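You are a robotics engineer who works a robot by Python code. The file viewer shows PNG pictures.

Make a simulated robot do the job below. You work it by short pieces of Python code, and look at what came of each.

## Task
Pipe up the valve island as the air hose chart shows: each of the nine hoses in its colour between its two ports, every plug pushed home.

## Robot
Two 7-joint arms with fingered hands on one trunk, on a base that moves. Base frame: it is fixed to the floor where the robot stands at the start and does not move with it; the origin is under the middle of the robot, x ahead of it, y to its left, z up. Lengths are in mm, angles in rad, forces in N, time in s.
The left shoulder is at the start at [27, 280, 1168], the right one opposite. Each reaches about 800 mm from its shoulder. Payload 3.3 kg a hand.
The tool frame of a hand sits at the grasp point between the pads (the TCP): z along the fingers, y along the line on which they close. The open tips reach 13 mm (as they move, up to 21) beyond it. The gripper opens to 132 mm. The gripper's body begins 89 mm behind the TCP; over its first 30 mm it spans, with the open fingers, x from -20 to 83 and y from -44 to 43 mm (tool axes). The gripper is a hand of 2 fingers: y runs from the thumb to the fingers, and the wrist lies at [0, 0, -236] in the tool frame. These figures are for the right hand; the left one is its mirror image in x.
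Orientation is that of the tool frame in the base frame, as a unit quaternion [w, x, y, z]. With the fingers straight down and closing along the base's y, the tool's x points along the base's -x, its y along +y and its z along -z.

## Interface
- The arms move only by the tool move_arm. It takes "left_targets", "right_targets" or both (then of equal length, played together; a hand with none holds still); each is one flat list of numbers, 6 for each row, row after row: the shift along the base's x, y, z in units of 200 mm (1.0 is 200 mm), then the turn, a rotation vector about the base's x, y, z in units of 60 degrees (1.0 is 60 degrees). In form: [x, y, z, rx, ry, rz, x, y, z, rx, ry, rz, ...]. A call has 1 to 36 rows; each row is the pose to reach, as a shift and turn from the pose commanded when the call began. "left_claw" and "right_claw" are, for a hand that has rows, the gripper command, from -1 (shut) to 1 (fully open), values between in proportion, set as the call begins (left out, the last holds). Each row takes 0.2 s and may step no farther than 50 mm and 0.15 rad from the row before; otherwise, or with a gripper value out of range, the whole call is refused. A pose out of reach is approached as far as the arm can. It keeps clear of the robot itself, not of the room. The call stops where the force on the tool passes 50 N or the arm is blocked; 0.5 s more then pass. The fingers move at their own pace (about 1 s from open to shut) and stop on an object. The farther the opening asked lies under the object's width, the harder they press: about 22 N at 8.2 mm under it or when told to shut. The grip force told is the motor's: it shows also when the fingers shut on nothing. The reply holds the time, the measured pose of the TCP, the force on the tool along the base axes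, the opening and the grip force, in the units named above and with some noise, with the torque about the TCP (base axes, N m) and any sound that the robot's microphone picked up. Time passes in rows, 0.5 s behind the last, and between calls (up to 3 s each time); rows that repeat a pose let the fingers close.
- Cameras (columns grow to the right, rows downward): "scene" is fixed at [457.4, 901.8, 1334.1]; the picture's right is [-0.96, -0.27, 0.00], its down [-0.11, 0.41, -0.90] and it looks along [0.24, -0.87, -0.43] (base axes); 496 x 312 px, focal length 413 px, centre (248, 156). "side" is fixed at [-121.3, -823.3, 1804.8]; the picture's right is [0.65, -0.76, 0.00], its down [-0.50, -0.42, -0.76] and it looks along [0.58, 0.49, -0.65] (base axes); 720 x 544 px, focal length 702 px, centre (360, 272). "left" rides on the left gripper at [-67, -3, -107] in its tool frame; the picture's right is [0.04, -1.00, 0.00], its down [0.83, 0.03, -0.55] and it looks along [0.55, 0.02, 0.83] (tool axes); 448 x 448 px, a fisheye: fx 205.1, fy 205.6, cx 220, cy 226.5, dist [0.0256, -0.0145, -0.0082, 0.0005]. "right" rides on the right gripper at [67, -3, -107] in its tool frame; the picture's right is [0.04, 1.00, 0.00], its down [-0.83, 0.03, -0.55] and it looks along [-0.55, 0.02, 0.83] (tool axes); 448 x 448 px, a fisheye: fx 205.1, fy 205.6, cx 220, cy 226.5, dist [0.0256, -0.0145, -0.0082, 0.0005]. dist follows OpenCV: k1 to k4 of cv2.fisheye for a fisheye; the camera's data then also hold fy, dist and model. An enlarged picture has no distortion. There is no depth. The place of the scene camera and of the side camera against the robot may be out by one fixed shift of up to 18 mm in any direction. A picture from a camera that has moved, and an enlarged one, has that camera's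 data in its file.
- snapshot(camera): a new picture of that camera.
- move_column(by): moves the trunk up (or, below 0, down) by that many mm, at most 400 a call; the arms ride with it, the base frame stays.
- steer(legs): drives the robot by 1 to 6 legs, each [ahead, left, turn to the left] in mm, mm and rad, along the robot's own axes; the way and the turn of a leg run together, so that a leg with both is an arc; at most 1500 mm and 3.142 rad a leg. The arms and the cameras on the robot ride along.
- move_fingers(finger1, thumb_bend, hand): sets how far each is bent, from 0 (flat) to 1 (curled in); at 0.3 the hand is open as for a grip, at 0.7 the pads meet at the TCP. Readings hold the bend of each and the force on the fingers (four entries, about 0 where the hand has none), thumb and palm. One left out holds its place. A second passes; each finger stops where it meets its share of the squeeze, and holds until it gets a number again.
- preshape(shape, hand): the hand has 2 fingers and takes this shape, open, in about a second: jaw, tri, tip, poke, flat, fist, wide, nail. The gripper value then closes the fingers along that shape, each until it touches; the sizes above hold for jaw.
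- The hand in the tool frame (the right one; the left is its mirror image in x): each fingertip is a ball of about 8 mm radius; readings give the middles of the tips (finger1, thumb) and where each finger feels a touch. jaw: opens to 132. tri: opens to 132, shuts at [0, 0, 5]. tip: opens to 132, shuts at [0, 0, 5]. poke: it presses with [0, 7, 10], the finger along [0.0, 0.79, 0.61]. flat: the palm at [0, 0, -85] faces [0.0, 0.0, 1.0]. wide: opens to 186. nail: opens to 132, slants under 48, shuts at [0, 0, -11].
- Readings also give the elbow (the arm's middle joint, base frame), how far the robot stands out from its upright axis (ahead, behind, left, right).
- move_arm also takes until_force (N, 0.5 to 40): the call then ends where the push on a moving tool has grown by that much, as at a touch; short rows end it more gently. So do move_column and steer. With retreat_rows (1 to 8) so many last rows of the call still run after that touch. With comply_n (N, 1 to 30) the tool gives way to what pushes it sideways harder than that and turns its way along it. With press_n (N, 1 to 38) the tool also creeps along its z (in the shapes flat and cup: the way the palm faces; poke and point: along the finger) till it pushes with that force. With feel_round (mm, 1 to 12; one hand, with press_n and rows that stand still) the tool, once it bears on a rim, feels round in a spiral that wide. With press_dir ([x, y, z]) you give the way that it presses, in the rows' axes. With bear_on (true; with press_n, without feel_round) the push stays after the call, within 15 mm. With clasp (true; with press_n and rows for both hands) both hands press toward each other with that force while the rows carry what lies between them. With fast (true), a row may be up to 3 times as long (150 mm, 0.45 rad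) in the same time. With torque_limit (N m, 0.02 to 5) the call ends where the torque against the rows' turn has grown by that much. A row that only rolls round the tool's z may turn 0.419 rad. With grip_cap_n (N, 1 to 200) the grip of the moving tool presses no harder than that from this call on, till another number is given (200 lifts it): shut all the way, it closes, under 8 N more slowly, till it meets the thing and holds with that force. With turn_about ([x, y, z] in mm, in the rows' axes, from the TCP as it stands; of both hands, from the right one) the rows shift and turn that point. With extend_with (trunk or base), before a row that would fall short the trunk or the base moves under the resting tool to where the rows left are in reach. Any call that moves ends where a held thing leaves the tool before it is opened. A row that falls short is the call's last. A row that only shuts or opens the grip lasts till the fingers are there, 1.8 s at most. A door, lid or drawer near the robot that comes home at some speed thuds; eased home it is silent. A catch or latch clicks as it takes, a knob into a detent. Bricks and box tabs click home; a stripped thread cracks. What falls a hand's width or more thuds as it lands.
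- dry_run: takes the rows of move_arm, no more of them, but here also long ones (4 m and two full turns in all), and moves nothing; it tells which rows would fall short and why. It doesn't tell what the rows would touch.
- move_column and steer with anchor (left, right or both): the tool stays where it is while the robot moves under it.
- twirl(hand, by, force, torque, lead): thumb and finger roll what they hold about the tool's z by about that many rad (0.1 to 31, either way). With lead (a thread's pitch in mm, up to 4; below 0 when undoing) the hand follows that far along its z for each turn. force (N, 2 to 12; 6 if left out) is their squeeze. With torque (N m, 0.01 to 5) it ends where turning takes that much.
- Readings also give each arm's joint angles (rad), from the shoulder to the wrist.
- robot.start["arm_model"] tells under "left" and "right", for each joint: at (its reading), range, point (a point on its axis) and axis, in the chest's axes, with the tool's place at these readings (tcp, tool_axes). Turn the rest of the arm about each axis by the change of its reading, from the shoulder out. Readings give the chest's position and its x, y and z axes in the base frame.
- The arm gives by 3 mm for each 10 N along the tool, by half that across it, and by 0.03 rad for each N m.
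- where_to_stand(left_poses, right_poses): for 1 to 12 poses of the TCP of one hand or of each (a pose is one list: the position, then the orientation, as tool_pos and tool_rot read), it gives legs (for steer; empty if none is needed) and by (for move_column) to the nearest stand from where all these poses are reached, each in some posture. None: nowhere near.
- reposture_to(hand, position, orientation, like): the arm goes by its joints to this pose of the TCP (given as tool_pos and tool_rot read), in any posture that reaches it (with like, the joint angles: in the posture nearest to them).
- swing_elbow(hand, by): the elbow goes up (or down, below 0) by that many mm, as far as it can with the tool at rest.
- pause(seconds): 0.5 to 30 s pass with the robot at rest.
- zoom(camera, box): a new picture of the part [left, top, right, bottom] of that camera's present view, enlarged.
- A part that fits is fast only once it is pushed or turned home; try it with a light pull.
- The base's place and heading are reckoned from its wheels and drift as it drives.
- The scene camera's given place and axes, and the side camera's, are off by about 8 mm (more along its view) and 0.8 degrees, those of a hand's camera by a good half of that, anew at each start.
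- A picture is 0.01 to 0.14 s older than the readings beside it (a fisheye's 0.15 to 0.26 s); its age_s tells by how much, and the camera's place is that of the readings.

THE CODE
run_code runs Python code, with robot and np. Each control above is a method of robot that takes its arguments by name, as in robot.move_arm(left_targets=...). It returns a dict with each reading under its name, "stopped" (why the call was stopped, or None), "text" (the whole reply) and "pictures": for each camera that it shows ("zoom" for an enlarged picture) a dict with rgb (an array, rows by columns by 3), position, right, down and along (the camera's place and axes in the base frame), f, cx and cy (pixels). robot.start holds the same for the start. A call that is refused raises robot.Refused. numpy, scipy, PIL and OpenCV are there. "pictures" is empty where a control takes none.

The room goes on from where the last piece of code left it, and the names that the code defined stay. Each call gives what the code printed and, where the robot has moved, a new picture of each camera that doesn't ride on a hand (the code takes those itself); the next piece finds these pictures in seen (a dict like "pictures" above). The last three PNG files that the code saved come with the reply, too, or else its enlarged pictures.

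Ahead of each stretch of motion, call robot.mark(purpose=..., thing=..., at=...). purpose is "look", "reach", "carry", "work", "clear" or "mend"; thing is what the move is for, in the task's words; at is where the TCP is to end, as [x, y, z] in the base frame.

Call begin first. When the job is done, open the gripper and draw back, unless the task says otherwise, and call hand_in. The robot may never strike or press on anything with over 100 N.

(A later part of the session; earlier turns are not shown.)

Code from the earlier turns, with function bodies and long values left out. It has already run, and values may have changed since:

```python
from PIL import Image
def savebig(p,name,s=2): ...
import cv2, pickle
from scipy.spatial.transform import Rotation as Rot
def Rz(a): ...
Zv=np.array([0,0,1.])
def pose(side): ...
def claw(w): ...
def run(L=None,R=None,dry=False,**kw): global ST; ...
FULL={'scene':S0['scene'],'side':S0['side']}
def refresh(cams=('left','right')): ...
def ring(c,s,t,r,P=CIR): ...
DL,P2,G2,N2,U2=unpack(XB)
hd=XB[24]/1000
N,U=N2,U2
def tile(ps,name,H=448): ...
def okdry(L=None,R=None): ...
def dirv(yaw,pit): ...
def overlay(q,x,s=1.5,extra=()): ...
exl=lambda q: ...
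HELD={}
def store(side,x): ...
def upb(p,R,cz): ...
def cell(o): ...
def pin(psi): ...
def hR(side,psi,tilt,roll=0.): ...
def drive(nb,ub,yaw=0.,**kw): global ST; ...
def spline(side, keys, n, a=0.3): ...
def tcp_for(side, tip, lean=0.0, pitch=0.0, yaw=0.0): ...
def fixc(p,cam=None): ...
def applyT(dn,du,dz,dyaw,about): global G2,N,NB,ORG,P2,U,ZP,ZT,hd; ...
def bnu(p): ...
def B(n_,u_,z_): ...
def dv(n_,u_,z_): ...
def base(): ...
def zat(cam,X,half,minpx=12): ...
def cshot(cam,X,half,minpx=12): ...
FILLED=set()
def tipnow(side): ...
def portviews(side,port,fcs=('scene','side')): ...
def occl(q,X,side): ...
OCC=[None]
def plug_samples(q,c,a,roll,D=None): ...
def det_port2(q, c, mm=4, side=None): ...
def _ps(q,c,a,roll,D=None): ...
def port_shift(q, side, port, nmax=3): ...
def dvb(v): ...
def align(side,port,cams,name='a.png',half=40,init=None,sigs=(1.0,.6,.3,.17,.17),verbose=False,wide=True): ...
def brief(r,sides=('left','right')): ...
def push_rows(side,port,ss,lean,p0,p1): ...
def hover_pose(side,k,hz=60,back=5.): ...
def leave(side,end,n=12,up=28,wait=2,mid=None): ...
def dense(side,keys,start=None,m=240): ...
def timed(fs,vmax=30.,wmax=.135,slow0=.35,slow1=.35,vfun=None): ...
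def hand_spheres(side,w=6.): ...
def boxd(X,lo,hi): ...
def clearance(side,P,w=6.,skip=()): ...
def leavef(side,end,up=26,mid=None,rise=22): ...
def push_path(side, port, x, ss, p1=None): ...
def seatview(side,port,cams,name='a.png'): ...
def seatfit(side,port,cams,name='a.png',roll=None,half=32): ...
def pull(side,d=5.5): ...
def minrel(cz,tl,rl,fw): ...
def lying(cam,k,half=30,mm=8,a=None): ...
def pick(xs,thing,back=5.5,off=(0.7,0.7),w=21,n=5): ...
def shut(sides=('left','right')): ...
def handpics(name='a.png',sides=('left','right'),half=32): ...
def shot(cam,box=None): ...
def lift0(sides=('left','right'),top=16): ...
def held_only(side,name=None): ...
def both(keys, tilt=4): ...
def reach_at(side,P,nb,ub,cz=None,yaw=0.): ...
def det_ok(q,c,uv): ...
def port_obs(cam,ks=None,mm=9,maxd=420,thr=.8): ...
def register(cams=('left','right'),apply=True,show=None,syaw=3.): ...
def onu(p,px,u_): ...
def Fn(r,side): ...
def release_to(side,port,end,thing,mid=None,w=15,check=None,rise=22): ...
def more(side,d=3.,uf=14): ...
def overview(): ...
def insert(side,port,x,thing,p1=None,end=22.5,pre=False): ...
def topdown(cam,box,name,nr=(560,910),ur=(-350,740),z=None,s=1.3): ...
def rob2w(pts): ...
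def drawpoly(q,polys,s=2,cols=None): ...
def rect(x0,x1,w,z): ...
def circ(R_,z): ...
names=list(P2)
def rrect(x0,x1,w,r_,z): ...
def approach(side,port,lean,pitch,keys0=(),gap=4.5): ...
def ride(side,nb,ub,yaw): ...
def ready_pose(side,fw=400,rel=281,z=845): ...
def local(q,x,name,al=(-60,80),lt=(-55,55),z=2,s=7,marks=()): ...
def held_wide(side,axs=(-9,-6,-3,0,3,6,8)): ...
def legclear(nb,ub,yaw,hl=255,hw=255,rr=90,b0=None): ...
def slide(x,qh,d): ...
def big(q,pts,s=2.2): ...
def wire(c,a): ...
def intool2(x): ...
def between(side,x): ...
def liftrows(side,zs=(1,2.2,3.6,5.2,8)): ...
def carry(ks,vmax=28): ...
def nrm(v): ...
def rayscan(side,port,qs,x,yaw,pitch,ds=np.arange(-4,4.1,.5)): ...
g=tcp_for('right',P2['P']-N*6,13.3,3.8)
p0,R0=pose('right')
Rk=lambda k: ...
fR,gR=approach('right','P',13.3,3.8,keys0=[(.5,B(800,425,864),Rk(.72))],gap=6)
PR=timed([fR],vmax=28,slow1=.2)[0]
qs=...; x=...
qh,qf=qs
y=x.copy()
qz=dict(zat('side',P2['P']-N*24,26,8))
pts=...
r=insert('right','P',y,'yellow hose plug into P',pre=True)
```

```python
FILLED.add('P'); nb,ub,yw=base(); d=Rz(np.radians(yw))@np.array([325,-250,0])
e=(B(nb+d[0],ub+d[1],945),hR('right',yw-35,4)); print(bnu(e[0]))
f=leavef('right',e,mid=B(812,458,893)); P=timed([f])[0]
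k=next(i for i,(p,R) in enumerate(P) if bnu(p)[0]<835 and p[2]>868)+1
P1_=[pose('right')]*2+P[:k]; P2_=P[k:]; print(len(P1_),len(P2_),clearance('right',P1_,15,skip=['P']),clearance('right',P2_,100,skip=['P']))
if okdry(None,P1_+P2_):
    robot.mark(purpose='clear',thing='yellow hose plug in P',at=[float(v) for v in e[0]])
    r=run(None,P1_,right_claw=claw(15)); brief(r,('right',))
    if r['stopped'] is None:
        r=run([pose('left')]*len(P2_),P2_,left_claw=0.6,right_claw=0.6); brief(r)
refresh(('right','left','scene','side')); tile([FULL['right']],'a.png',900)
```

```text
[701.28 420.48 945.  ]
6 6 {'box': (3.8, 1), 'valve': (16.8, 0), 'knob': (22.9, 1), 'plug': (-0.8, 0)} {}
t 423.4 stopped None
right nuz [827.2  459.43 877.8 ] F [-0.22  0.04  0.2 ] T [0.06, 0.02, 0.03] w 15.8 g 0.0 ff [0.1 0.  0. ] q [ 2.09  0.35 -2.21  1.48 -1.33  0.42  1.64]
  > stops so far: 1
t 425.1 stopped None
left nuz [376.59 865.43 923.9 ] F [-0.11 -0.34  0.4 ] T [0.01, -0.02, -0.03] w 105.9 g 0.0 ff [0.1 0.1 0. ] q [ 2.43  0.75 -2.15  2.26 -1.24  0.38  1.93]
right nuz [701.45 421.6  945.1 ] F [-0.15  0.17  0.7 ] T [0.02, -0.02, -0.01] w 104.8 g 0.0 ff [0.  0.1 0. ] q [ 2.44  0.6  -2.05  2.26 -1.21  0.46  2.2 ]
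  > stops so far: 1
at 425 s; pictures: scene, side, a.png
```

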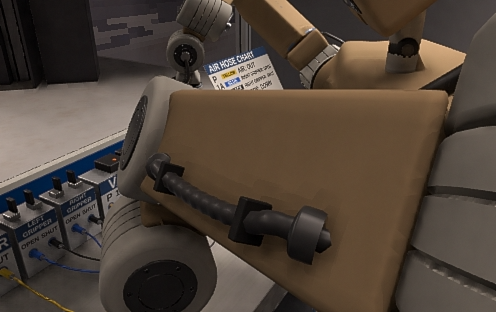

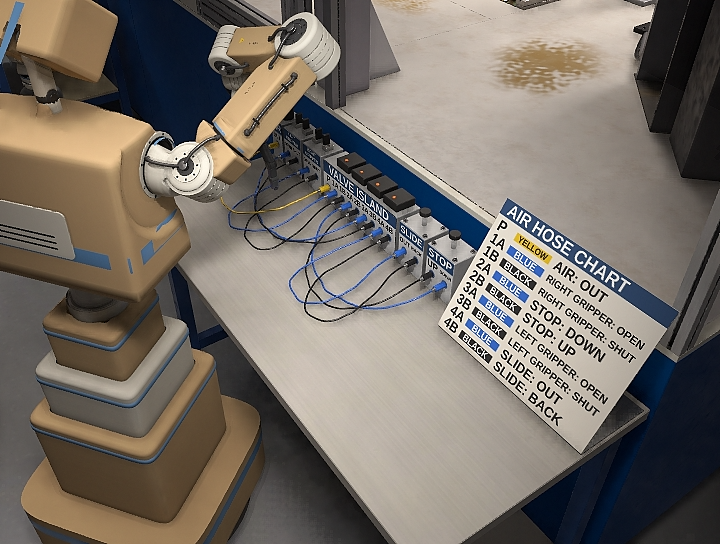

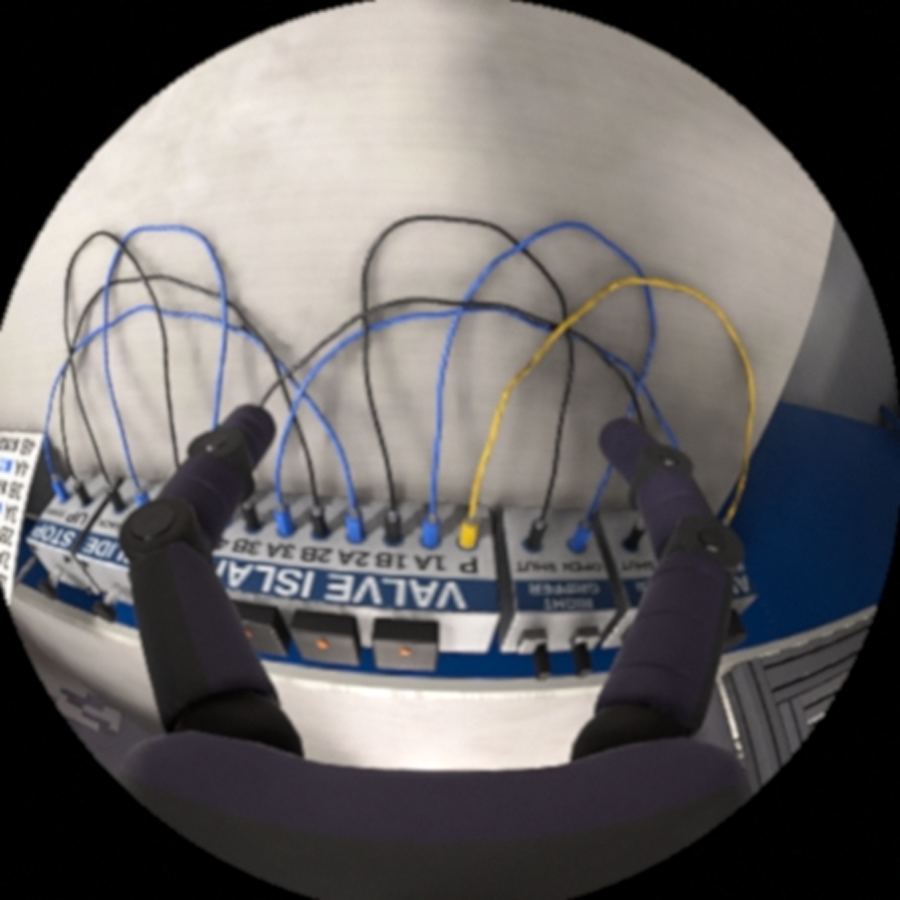

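```python
ims=[]
for k in names:
    cam='scene' if k in ('AIR','LGo','LGs','RGo','RGs') else 'side'
    q=zat(cam,P2[k]-N*16,20,7)
    pts=[(wire(P2[k]-N*13,N)[:48],(255,0,0))]
    im=big(q,pts,1.0); H_,W_=im.shape[:2]; c0=W_//2; hw=min(c0,int(H_*.62)); im=cv2.resize(im[:,c0-hw:c0+hw],(330,266),interpolation=cv2.INTER_AREA)
    cv2.putText(im,k,(4,18),cv2.FONT_HERSHEY_SIMPLEX,.6,(0,255,0),2); ims.append(im)
Image.fromarray(np.vstack([np.hstack(ims[i:i+6]) for i in (0,6,12)])).save('a.png')
savebig(shot('side',[430,185,690,465]),'b.png',1)
savebig(shot('side',[205,110,475,335]),'c.png',2)
```

```text
at 425 s; pictures: a.png, b.png, c.png
```

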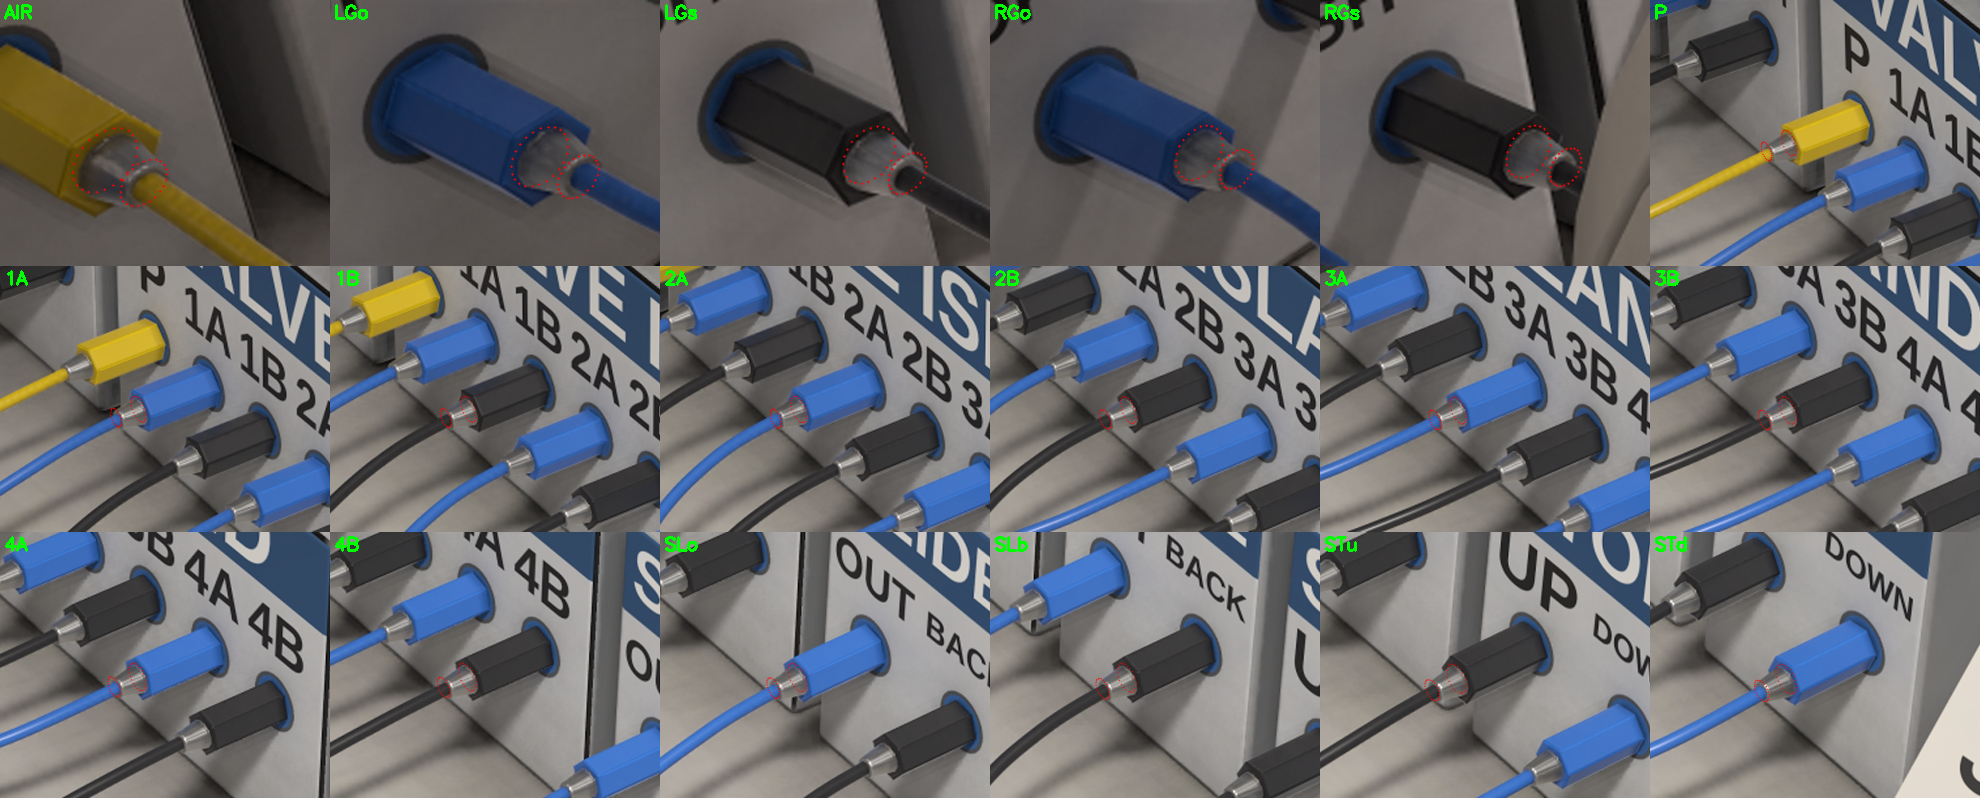

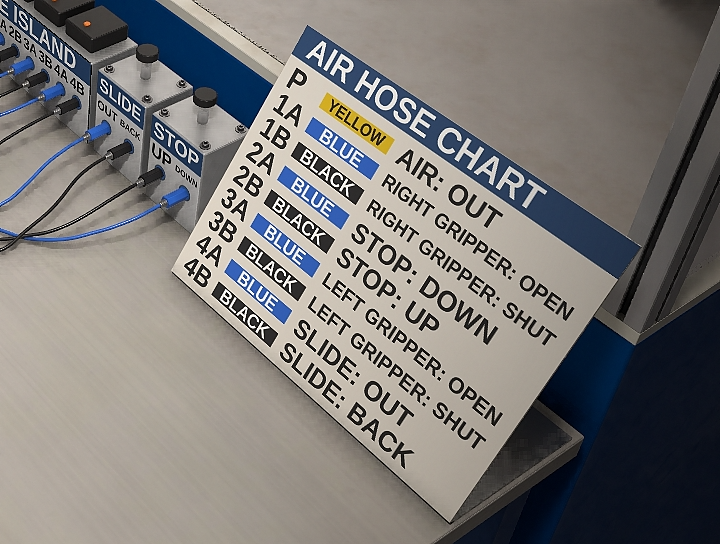

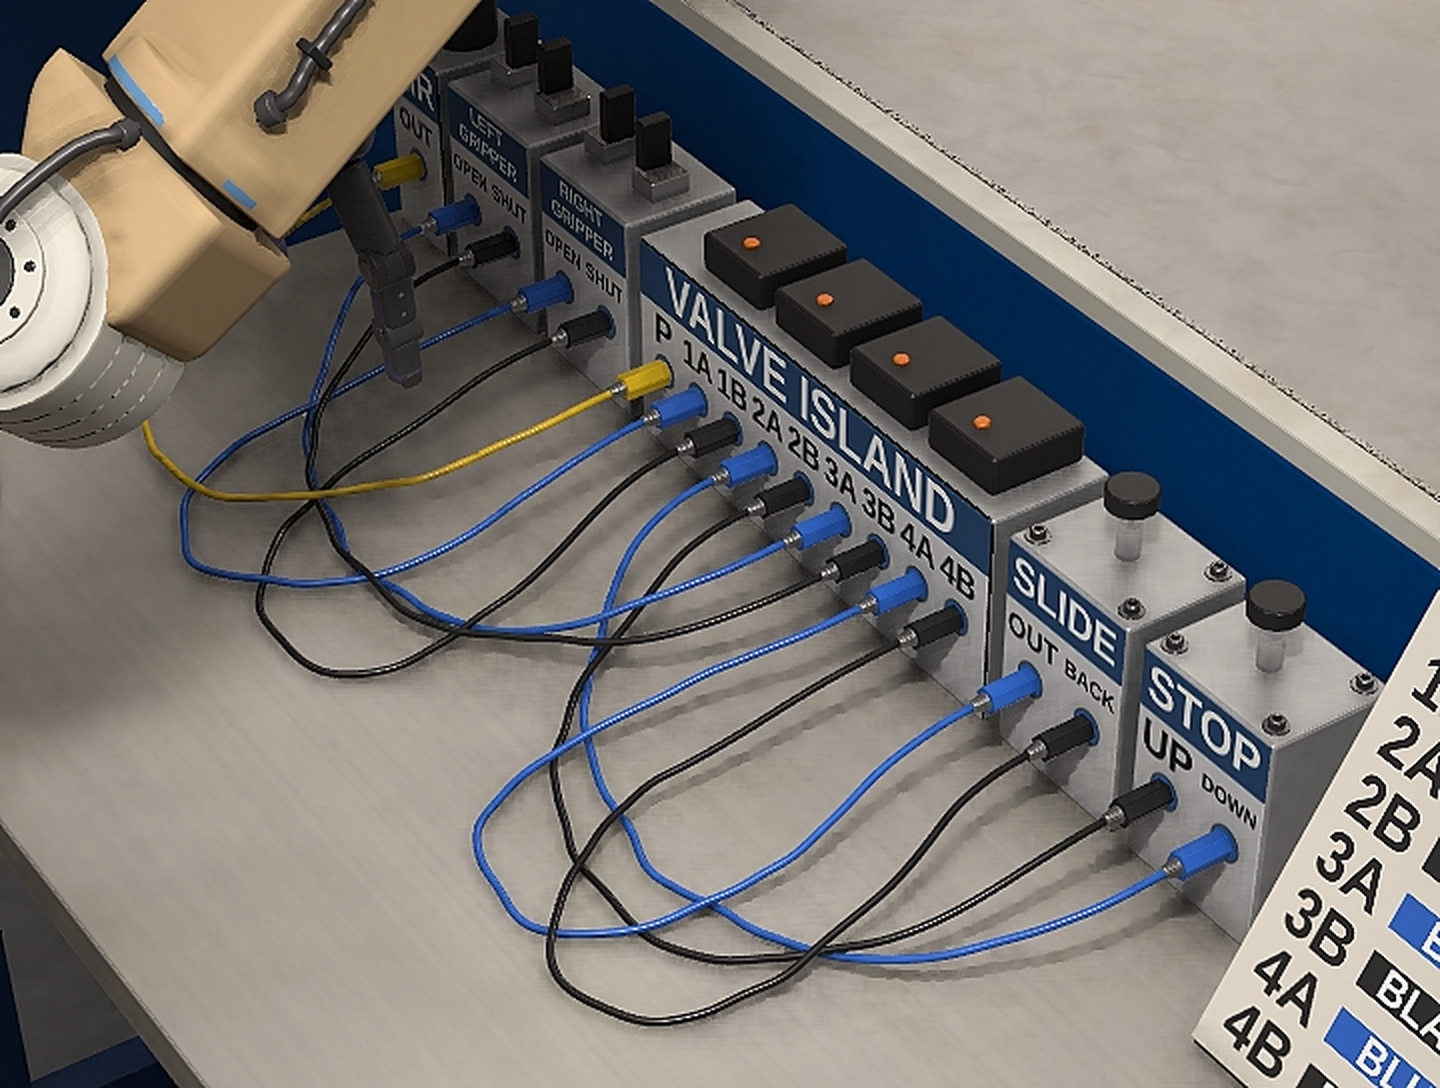

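Request:
hand_in()

```text
Handed in.
```

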